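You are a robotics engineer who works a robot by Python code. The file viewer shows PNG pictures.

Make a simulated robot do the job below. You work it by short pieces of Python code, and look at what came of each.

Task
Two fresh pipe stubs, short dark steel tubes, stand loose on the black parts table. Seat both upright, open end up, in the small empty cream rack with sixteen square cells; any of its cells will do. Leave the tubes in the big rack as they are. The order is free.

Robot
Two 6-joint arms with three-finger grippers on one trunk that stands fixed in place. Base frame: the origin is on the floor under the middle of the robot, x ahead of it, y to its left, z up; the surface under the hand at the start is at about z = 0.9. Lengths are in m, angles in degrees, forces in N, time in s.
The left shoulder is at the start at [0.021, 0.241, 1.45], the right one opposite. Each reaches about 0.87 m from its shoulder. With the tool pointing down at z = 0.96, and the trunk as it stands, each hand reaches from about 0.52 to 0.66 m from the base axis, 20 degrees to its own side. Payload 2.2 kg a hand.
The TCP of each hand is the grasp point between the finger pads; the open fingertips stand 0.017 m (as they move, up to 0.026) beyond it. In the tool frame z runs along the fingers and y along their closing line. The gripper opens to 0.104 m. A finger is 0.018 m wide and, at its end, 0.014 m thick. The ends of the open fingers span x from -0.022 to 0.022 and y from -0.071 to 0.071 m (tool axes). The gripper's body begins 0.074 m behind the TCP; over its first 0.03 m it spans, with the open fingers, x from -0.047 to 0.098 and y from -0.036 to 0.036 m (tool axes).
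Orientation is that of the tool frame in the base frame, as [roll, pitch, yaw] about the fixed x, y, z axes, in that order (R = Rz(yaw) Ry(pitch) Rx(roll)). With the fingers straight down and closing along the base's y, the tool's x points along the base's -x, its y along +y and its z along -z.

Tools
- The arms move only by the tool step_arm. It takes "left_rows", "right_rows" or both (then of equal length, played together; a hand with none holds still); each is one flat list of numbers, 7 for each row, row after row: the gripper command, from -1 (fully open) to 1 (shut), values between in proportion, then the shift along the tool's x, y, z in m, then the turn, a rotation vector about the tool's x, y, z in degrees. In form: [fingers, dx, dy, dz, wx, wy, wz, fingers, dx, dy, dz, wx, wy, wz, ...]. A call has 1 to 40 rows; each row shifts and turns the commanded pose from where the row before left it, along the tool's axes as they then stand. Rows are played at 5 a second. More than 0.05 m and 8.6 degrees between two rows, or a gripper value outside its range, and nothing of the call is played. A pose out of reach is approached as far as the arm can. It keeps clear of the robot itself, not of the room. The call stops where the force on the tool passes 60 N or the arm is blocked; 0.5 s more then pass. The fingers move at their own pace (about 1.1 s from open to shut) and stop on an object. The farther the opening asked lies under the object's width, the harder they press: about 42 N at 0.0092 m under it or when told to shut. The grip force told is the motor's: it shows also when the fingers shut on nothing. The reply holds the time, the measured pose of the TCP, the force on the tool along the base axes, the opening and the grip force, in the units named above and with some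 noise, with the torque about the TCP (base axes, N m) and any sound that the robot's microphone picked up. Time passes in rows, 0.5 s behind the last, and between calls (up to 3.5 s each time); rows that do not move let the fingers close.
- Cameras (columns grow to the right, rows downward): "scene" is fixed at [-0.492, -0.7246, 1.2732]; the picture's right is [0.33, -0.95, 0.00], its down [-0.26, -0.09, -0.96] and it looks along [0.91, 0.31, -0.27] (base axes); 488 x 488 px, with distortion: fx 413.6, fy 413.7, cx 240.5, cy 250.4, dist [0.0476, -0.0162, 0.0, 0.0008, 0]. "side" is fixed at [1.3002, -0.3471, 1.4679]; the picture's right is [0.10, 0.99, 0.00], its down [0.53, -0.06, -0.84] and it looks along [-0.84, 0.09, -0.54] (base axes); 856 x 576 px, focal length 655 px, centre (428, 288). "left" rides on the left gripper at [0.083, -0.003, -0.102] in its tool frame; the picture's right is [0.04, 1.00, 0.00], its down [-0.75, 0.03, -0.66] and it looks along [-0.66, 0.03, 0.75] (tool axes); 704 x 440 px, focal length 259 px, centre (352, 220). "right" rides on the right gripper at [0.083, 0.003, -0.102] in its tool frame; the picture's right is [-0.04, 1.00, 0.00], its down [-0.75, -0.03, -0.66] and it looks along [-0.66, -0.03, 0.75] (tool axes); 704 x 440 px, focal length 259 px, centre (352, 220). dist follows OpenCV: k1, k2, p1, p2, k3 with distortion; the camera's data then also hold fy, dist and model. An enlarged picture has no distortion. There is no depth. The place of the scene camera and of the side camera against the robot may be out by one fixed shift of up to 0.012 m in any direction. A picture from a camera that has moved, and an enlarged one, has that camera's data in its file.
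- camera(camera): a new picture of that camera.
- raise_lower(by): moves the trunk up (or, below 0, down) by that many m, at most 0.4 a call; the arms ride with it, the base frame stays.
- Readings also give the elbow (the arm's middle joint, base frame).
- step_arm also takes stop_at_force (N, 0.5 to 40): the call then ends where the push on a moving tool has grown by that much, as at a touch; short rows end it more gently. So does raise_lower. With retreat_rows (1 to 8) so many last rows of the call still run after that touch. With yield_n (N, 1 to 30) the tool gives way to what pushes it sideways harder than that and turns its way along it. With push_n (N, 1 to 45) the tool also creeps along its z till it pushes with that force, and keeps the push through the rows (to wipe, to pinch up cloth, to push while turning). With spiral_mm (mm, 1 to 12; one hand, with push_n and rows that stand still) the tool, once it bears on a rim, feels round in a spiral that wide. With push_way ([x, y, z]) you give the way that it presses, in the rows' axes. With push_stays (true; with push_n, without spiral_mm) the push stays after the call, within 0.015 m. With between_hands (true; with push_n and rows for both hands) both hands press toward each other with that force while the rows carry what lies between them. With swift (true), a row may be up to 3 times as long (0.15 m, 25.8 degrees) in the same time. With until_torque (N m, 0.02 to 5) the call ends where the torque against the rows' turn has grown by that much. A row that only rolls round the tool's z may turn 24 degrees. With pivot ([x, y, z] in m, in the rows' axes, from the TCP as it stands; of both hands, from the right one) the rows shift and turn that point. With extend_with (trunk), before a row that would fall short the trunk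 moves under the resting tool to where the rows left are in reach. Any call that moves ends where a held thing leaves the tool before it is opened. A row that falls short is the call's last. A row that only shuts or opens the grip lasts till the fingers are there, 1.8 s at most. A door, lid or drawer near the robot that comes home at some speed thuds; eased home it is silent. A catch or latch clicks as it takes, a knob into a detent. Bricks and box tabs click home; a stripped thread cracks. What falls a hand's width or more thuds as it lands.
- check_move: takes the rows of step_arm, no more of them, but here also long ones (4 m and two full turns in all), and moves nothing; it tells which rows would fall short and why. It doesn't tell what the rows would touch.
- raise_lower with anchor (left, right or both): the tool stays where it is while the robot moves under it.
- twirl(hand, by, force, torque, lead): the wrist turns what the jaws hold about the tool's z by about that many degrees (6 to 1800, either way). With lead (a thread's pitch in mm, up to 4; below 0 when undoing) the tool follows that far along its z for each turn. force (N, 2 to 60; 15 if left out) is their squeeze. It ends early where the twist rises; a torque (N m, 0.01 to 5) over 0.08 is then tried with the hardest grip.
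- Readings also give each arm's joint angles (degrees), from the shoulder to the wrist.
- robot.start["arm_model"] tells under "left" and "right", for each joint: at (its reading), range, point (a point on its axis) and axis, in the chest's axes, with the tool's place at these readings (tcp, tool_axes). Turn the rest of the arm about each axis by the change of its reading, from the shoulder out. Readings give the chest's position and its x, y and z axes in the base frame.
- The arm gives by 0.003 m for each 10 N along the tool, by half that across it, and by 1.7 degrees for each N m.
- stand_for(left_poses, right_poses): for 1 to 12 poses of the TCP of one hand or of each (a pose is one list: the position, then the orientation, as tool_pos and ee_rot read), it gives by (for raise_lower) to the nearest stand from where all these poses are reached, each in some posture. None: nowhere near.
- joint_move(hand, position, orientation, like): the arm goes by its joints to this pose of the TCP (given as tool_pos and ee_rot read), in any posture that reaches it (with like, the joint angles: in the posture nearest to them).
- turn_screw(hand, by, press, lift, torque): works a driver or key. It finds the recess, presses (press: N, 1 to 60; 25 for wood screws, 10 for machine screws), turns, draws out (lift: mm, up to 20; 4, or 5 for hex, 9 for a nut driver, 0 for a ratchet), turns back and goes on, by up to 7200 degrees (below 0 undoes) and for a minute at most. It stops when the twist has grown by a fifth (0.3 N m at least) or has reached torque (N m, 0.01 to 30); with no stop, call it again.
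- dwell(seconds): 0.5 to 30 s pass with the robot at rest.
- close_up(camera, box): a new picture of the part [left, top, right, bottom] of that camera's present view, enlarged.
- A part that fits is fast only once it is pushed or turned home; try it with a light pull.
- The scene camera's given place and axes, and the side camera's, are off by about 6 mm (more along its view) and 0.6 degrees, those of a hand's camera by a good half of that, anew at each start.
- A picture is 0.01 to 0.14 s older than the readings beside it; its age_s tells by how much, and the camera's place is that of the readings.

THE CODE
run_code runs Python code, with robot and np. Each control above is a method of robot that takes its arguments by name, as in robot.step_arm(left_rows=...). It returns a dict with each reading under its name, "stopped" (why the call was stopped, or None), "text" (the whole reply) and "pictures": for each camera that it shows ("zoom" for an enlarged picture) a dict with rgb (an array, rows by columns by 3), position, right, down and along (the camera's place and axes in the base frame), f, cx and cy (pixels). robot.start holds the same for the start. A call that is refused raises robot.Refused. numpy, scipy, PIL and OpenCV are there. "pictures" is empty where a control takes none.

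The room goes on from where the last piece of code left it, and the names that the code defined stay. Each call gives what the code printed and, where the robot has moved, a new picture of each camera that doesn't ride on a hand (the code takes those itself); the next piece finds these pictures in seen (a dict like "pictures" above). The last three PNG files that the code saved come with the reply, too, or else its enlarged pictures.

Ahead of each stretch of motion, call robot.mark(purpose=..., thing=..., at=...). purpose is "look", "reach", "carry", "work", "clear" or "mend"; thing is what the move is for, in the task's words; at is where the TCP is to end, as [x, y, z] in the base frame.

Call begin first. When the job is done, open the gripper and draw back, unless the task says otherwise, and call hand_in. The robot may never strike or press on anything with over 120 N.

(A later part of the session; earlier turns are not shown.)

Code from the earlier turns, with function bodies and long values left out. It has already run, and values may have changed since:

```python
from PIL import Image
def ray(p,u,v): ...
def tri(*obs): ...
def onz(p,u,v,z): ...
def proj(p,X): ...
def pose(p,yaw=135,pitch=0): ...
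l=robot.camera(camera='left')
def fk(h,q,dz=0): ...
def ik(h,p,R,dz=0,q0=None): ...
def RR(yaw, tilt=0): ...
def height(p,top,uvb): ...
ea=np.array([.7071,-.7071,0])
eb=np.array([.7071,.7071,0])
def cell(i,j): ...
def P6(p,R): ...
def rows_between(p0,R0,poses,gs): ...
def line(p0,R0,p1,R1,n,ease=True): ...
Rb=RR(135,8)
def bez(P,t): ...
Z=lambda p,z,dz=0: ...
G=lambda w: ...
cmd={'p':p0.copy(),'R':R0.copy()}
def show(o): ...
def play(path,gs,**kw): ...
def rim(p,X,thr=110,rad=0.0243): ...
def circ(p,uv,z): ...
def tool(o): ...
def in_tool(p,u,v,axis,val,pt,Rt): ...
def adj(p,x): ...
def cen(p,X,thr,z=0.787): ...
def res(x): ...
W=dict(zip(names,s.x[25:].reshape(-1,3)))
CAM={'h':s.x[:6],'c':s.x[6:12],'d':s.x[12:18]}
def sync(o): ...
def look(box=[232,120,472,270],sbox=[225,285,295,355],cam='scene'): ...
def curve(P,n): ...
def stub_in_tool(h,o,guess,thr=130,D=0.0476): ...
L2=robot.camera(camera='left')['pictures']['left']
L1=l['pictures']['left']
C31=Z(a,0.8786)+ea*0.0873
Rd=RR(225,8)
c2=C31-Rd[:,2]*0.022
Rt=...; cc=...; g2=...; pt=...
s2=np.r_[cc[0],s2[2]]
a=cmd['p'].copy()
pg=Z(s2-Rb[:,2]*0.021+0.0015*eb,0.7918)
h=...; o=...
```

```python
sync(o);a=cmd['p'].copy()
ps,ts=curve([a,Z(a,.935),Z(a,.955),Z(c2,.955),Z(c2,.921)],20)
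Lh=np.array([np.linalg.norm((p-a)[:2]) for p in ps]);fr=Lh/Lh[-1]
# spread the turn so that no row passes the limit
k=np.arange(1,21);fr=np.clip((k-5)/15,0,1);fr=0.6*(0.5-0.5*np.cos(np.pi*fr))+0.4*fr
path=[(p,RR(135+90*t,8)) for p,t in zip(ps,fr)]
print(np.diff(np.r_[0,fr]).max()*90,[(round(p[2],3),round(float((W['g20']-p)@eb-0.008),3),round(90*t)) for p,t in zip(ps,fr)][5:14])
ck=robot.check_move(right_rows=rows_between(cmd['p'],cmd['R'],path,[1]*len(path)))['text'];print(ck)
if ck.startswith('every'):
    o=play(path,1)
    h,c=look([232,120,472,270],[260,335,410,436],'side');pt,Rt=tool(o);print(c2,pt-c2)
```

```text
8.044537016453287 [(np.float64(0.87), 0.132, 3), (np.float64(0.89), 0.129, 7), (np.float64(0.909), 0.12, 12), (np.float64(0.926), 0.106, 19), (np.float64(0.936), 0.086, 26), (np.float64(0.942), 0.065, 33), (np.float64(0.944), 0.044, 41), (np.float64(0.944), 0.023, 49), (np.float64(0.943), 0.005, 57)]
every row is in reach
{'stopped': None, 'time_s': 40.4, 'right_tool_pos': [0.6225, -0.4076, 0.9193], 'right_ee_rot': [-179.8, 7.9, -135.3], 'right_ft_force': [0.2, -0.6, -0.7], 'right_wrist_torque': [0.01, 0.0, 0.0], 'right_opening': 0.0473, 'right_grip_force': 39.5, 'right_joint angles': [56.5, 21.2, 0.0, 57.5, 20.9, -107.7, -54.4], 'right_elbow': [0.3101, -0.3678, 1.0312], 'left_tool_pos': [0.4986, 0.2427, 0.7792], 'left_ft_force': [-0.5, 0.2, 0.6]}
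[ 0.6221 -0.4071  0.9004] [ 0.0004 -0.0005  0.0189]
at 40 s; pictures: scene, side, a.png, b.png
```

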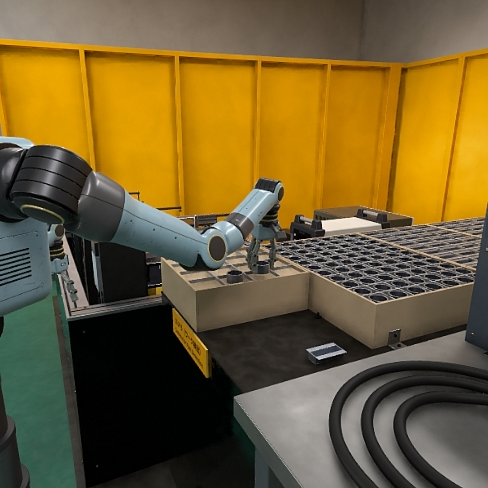

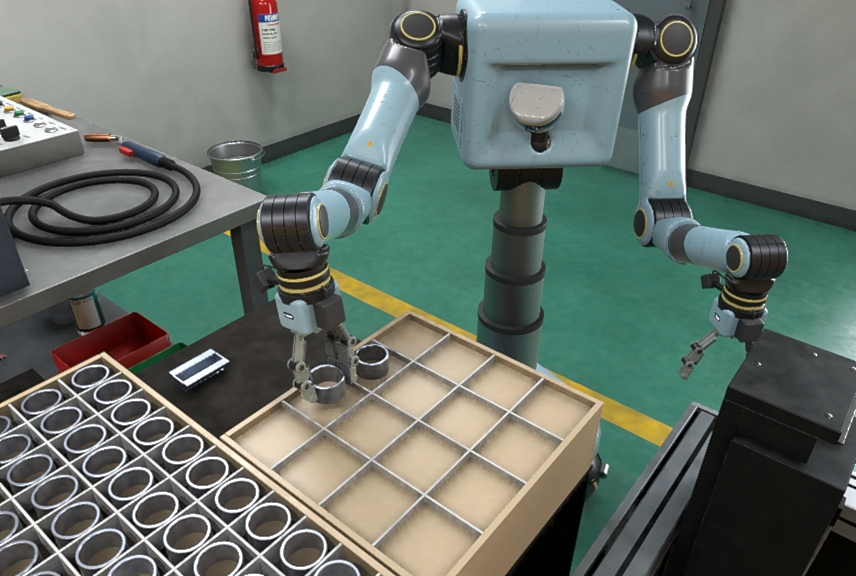

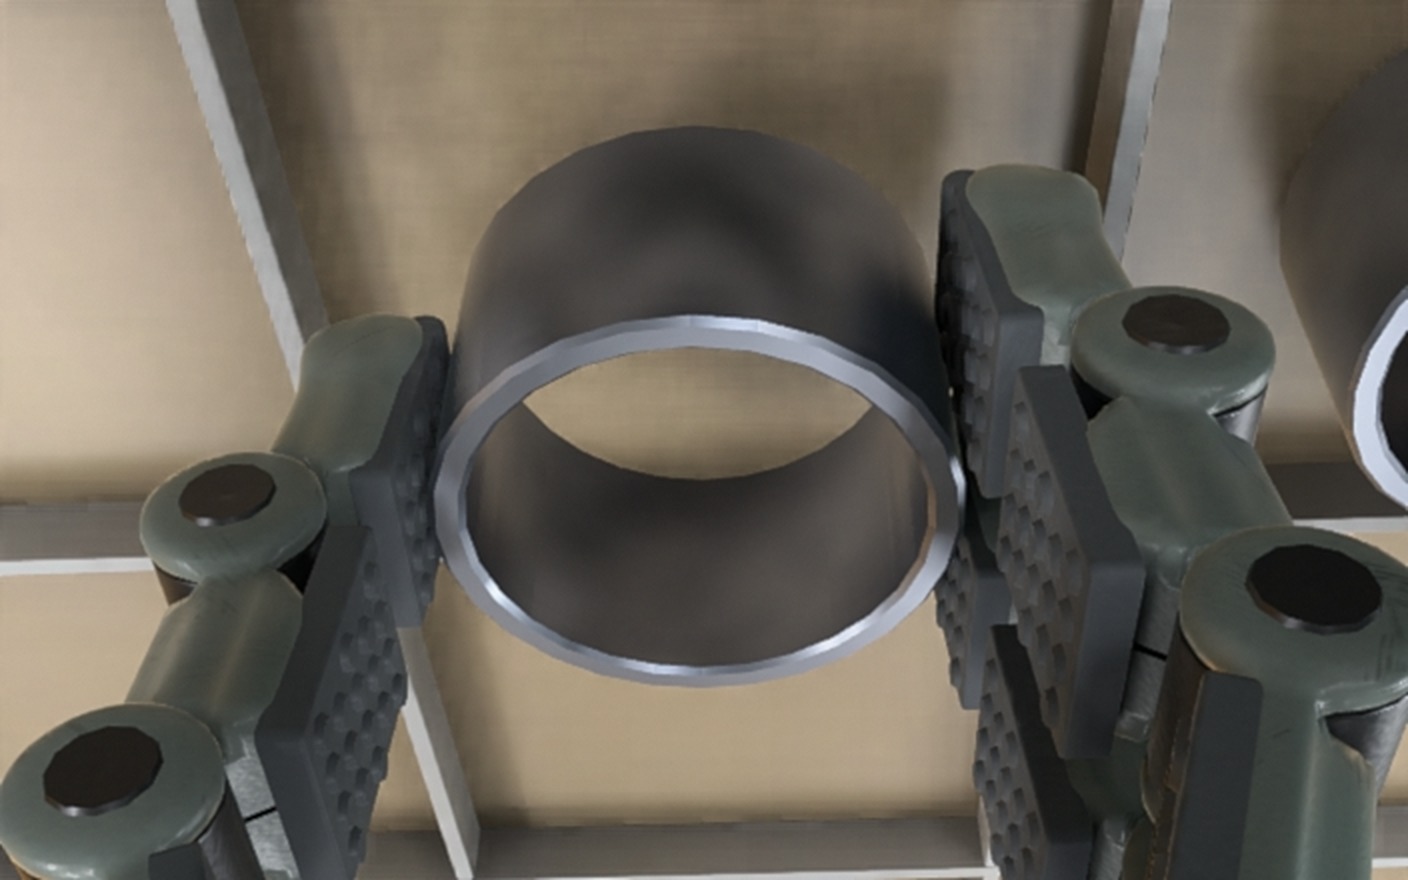

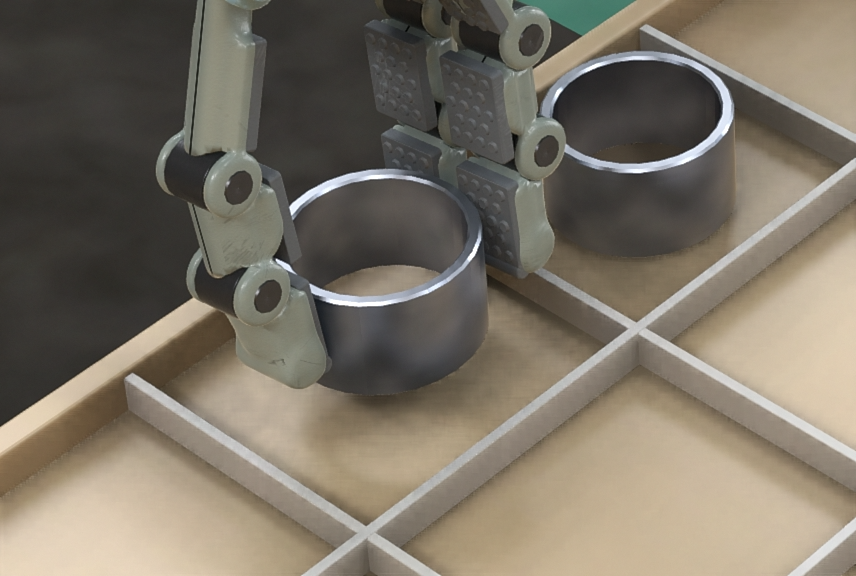

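```python
yl=np.mean([(Rt.T@(onz(h,u/2,v/2,.8786)-pt))[1] for u,v in ((199,0),(304,345))]);yr=np.mean([(Rt.T@(onz(h,u/2,v/2,.8786)-pt))[1] for u,v in ((1142,0),(1106,215))])
dy=(yl+yr)/2+0.0015;print(yl,yr,dy)
if abs(dy)<0.003:
    sync(o);e=cmd['p']+Rt[:,1]*dy
    o=play([(Z(e,z),Rd) for z in (.915,.911,.9075,.905,.9035,.902,.9008,.8996,.8984)],1,stop_at_force=4)
    h,c=look([232,120,472,270],[260,335,410,436],'side')
```

```text
-0.04292488647091554 0.04125290952688597 0.0006640115279852158
{'stopped': "stopped in row 9 (right hand): the force on the tool changed by as much as was asked; the commanded pose now lies on the row's line, as far along as the tool got", 'time_s': 42.7, 'right_tool_pos': [0.6223, -0.4055, 0.9026], 'right_ee_rot': [179.8, 8.2, -134.8], 'right_ft_force': [-0.3, 0.2, 0.8], 'right_wrist_torque': [-0.02, 0.01, 0.05], 'right_opening': 0.0473, 'right_grip_force': 39.9, 'right_joint angles': [55.4, 21.2, 0.0, 56.6, 21.3, -105.8, -55.1], 'right_elbow': [0.3052, -0.3639, 1.0279], 'left_tool_pos': [0.4985, 0.2428, 0.7792], 'left_ft_force': [-0.6, -0.9, 0.3]}
at 43 s; pictures: scene, side, a.png, b.png
```

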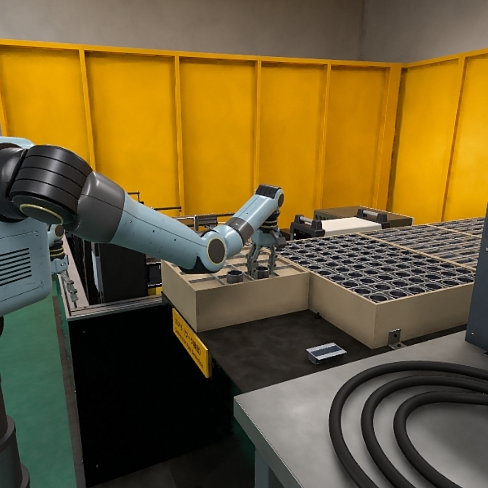

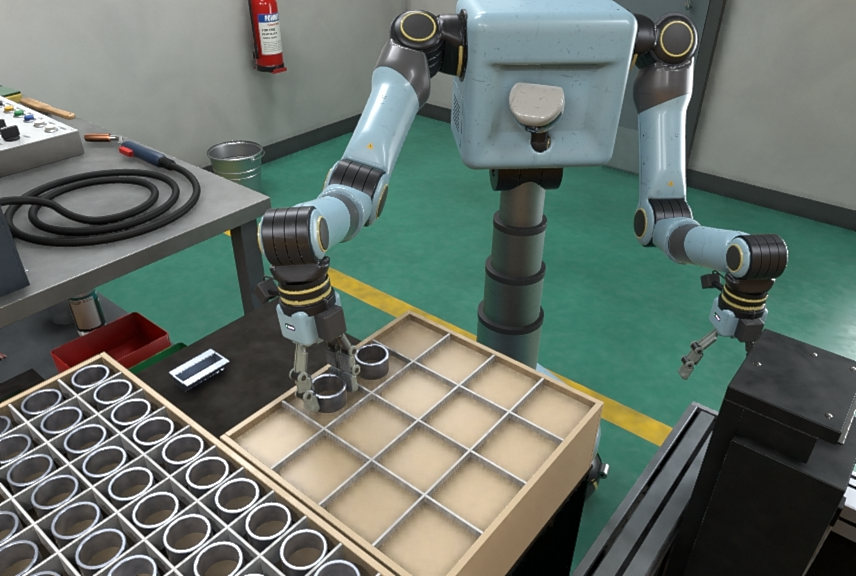

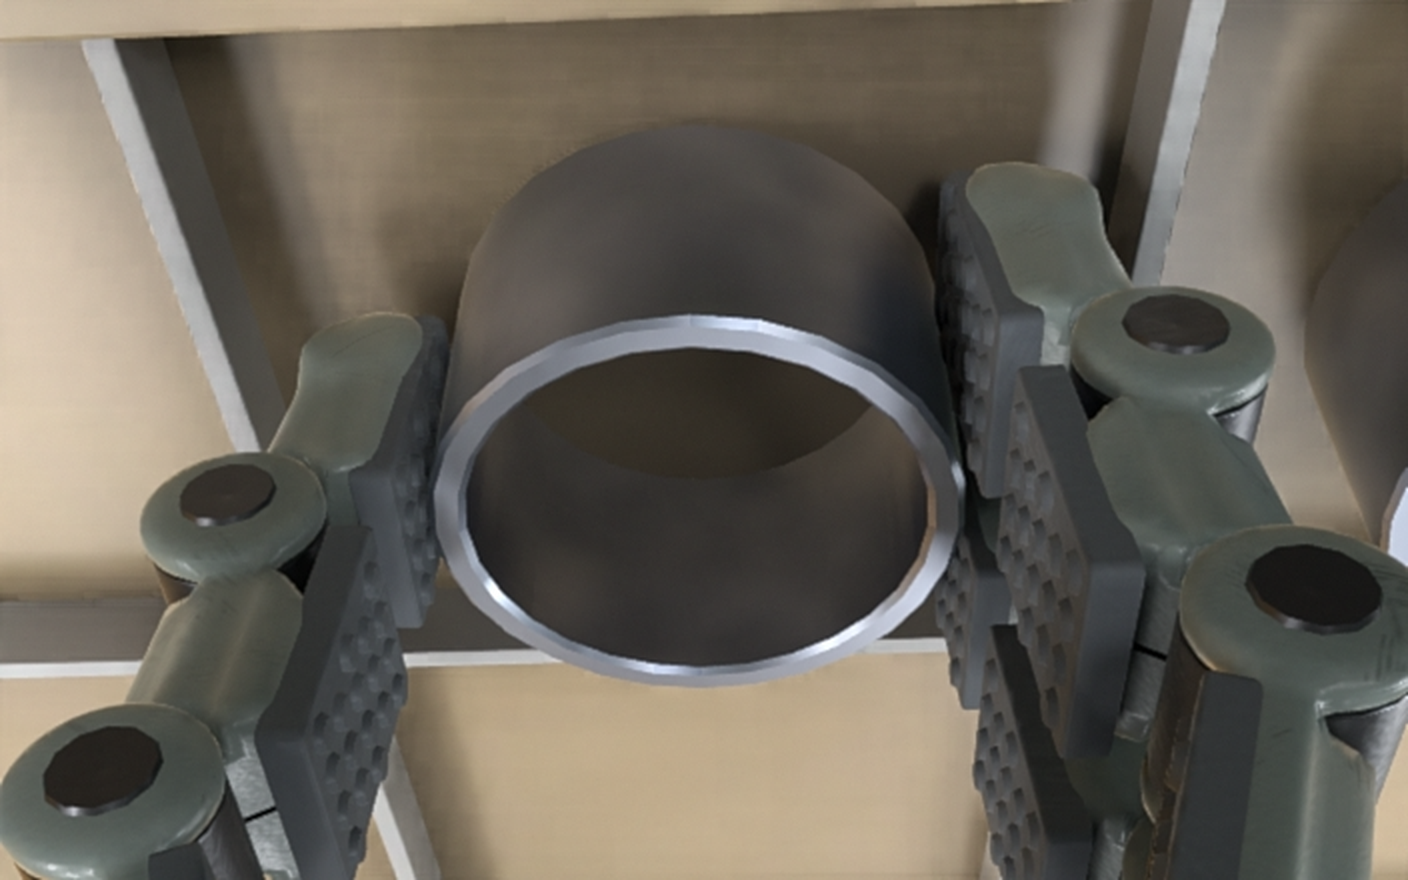

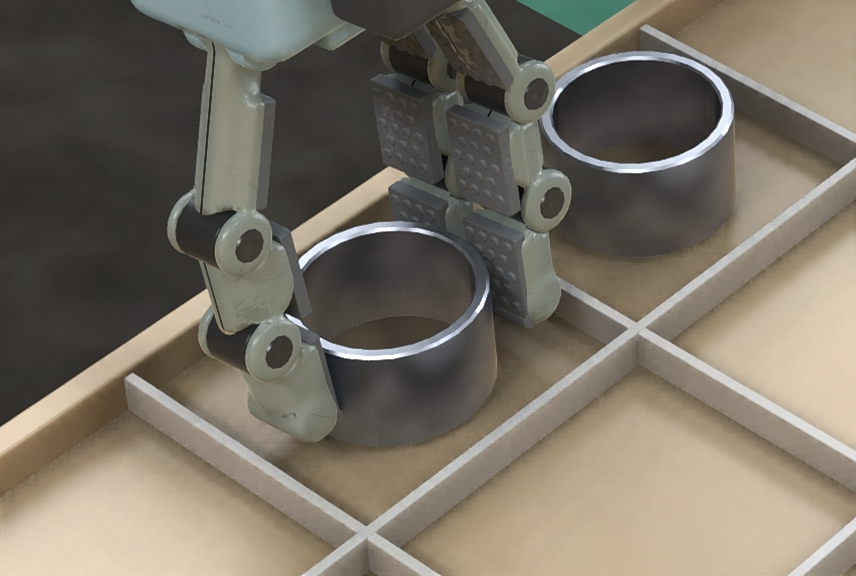

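```python
sync(o);a=cmd['p'].copy();gr=G(0.0525)
pre=[(a,cmd['R'])]*2+[(Z(a,a[2]+d),cmd['R']) for d in (.003,.010,.020,.032)]
b=pre[-1][0];end=Z(a-0.05*eb,1.02)
tt=[.1,.22,.36,.5,.64,.77,.88,.96,1.0]
go=[(bez([b,Z(a,.99),end],t),RR(225-25*t,8+12*t)) for t in tt]
gs=[gr]*6+list(G(0.0525+(0.104-0.0525)*np.clip(np.arange(1,10)/7,0,1)))
gs=list(np.clip(gs,-1,1))
ck=robot.check_move(right_rows=rows_between(cmd['p'],cmd['R'],pre+go,gs))['text'];print(ck)
if ck.startswith('every'):
    robot.mark(purpose='clear',thing='far pipe stub',at=end.tolist())
    o=play(pre+go,gs);print(o['text'][-120:])
    for cam,box,nm in (('side',[270,325,430,433],'a'),('scene',[160,210,360,410],'b')):
        Image.fromarray(robot.close_up(camera=cam,box=box)['pictures']['zoom']['rgb']).save(nm+'.png')
```

```text
every row is in reach
{'stopped': None, 'time_s': 46.4, 'right_tool_pos': [0.5881, -0.4402, 1.0208], 'right_ee_rot': [-179.7, 19.6, -159.8], 'right_ft_force': [-0.2, -0.2, -0.1], 'right_wrist_torque': [-0.02, 0.0, -0.01], 'right_opening': 0.104, 'right_grip_force': 0.1, 'right_joint angles': [51.7, 33.2, 0.0, 80.5, 38.0, -112.2, -21.8], 'right_elbow': [0.2718, -0.43, 1.0308], 'left_tool_pos': [0.4986, 0.2428, 0.7792], 'left_ft_force': [-0.7, -0.8, -0.5]}
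sition: [0.0102, 0.0102, 1.2009]
chest axes: [[0.9985, -0.0005, -0.0549], [0.0, 1.0, -0.0085], [0.0549, 0.0085, 0.9985]]
at 46 s; pictures: scene, side, a.png, b.png
```

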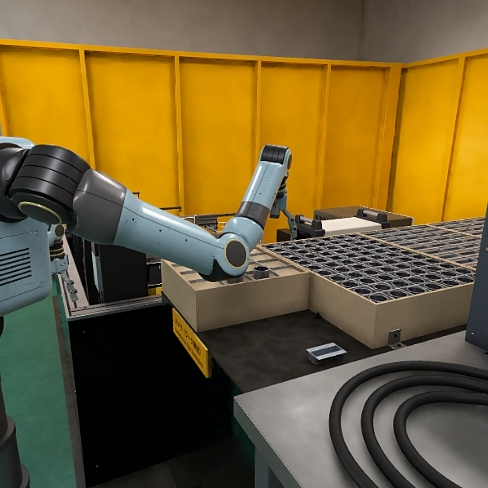

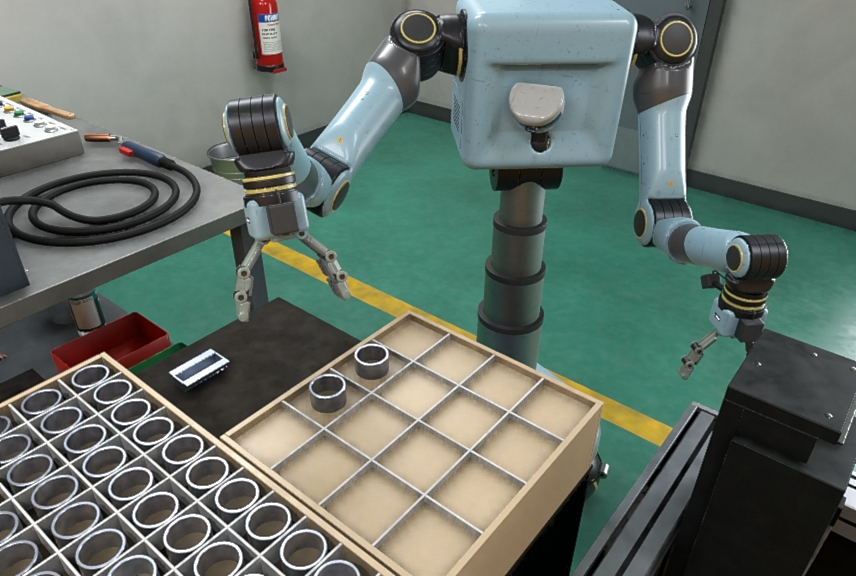

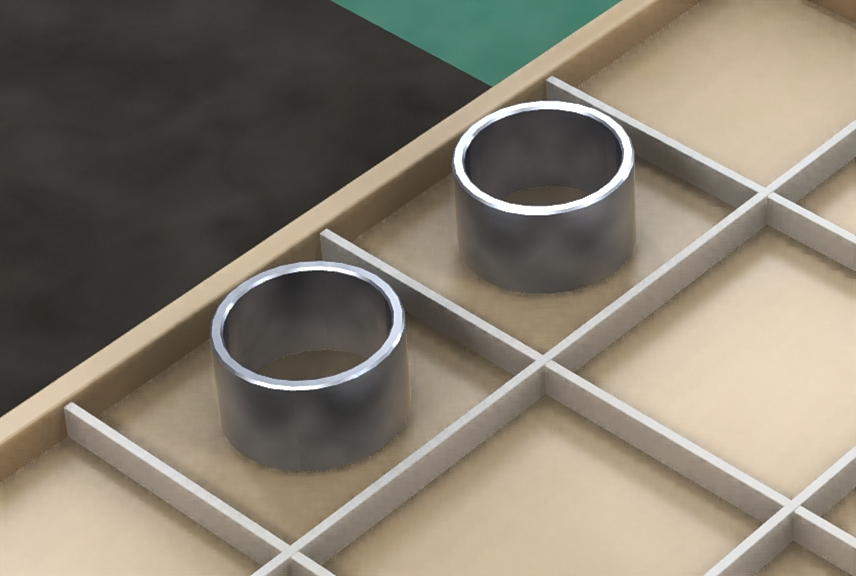

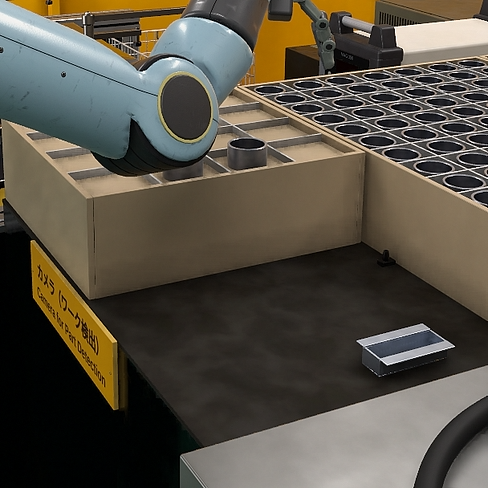

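Request:
hand_in()

```text
Handed in.
```

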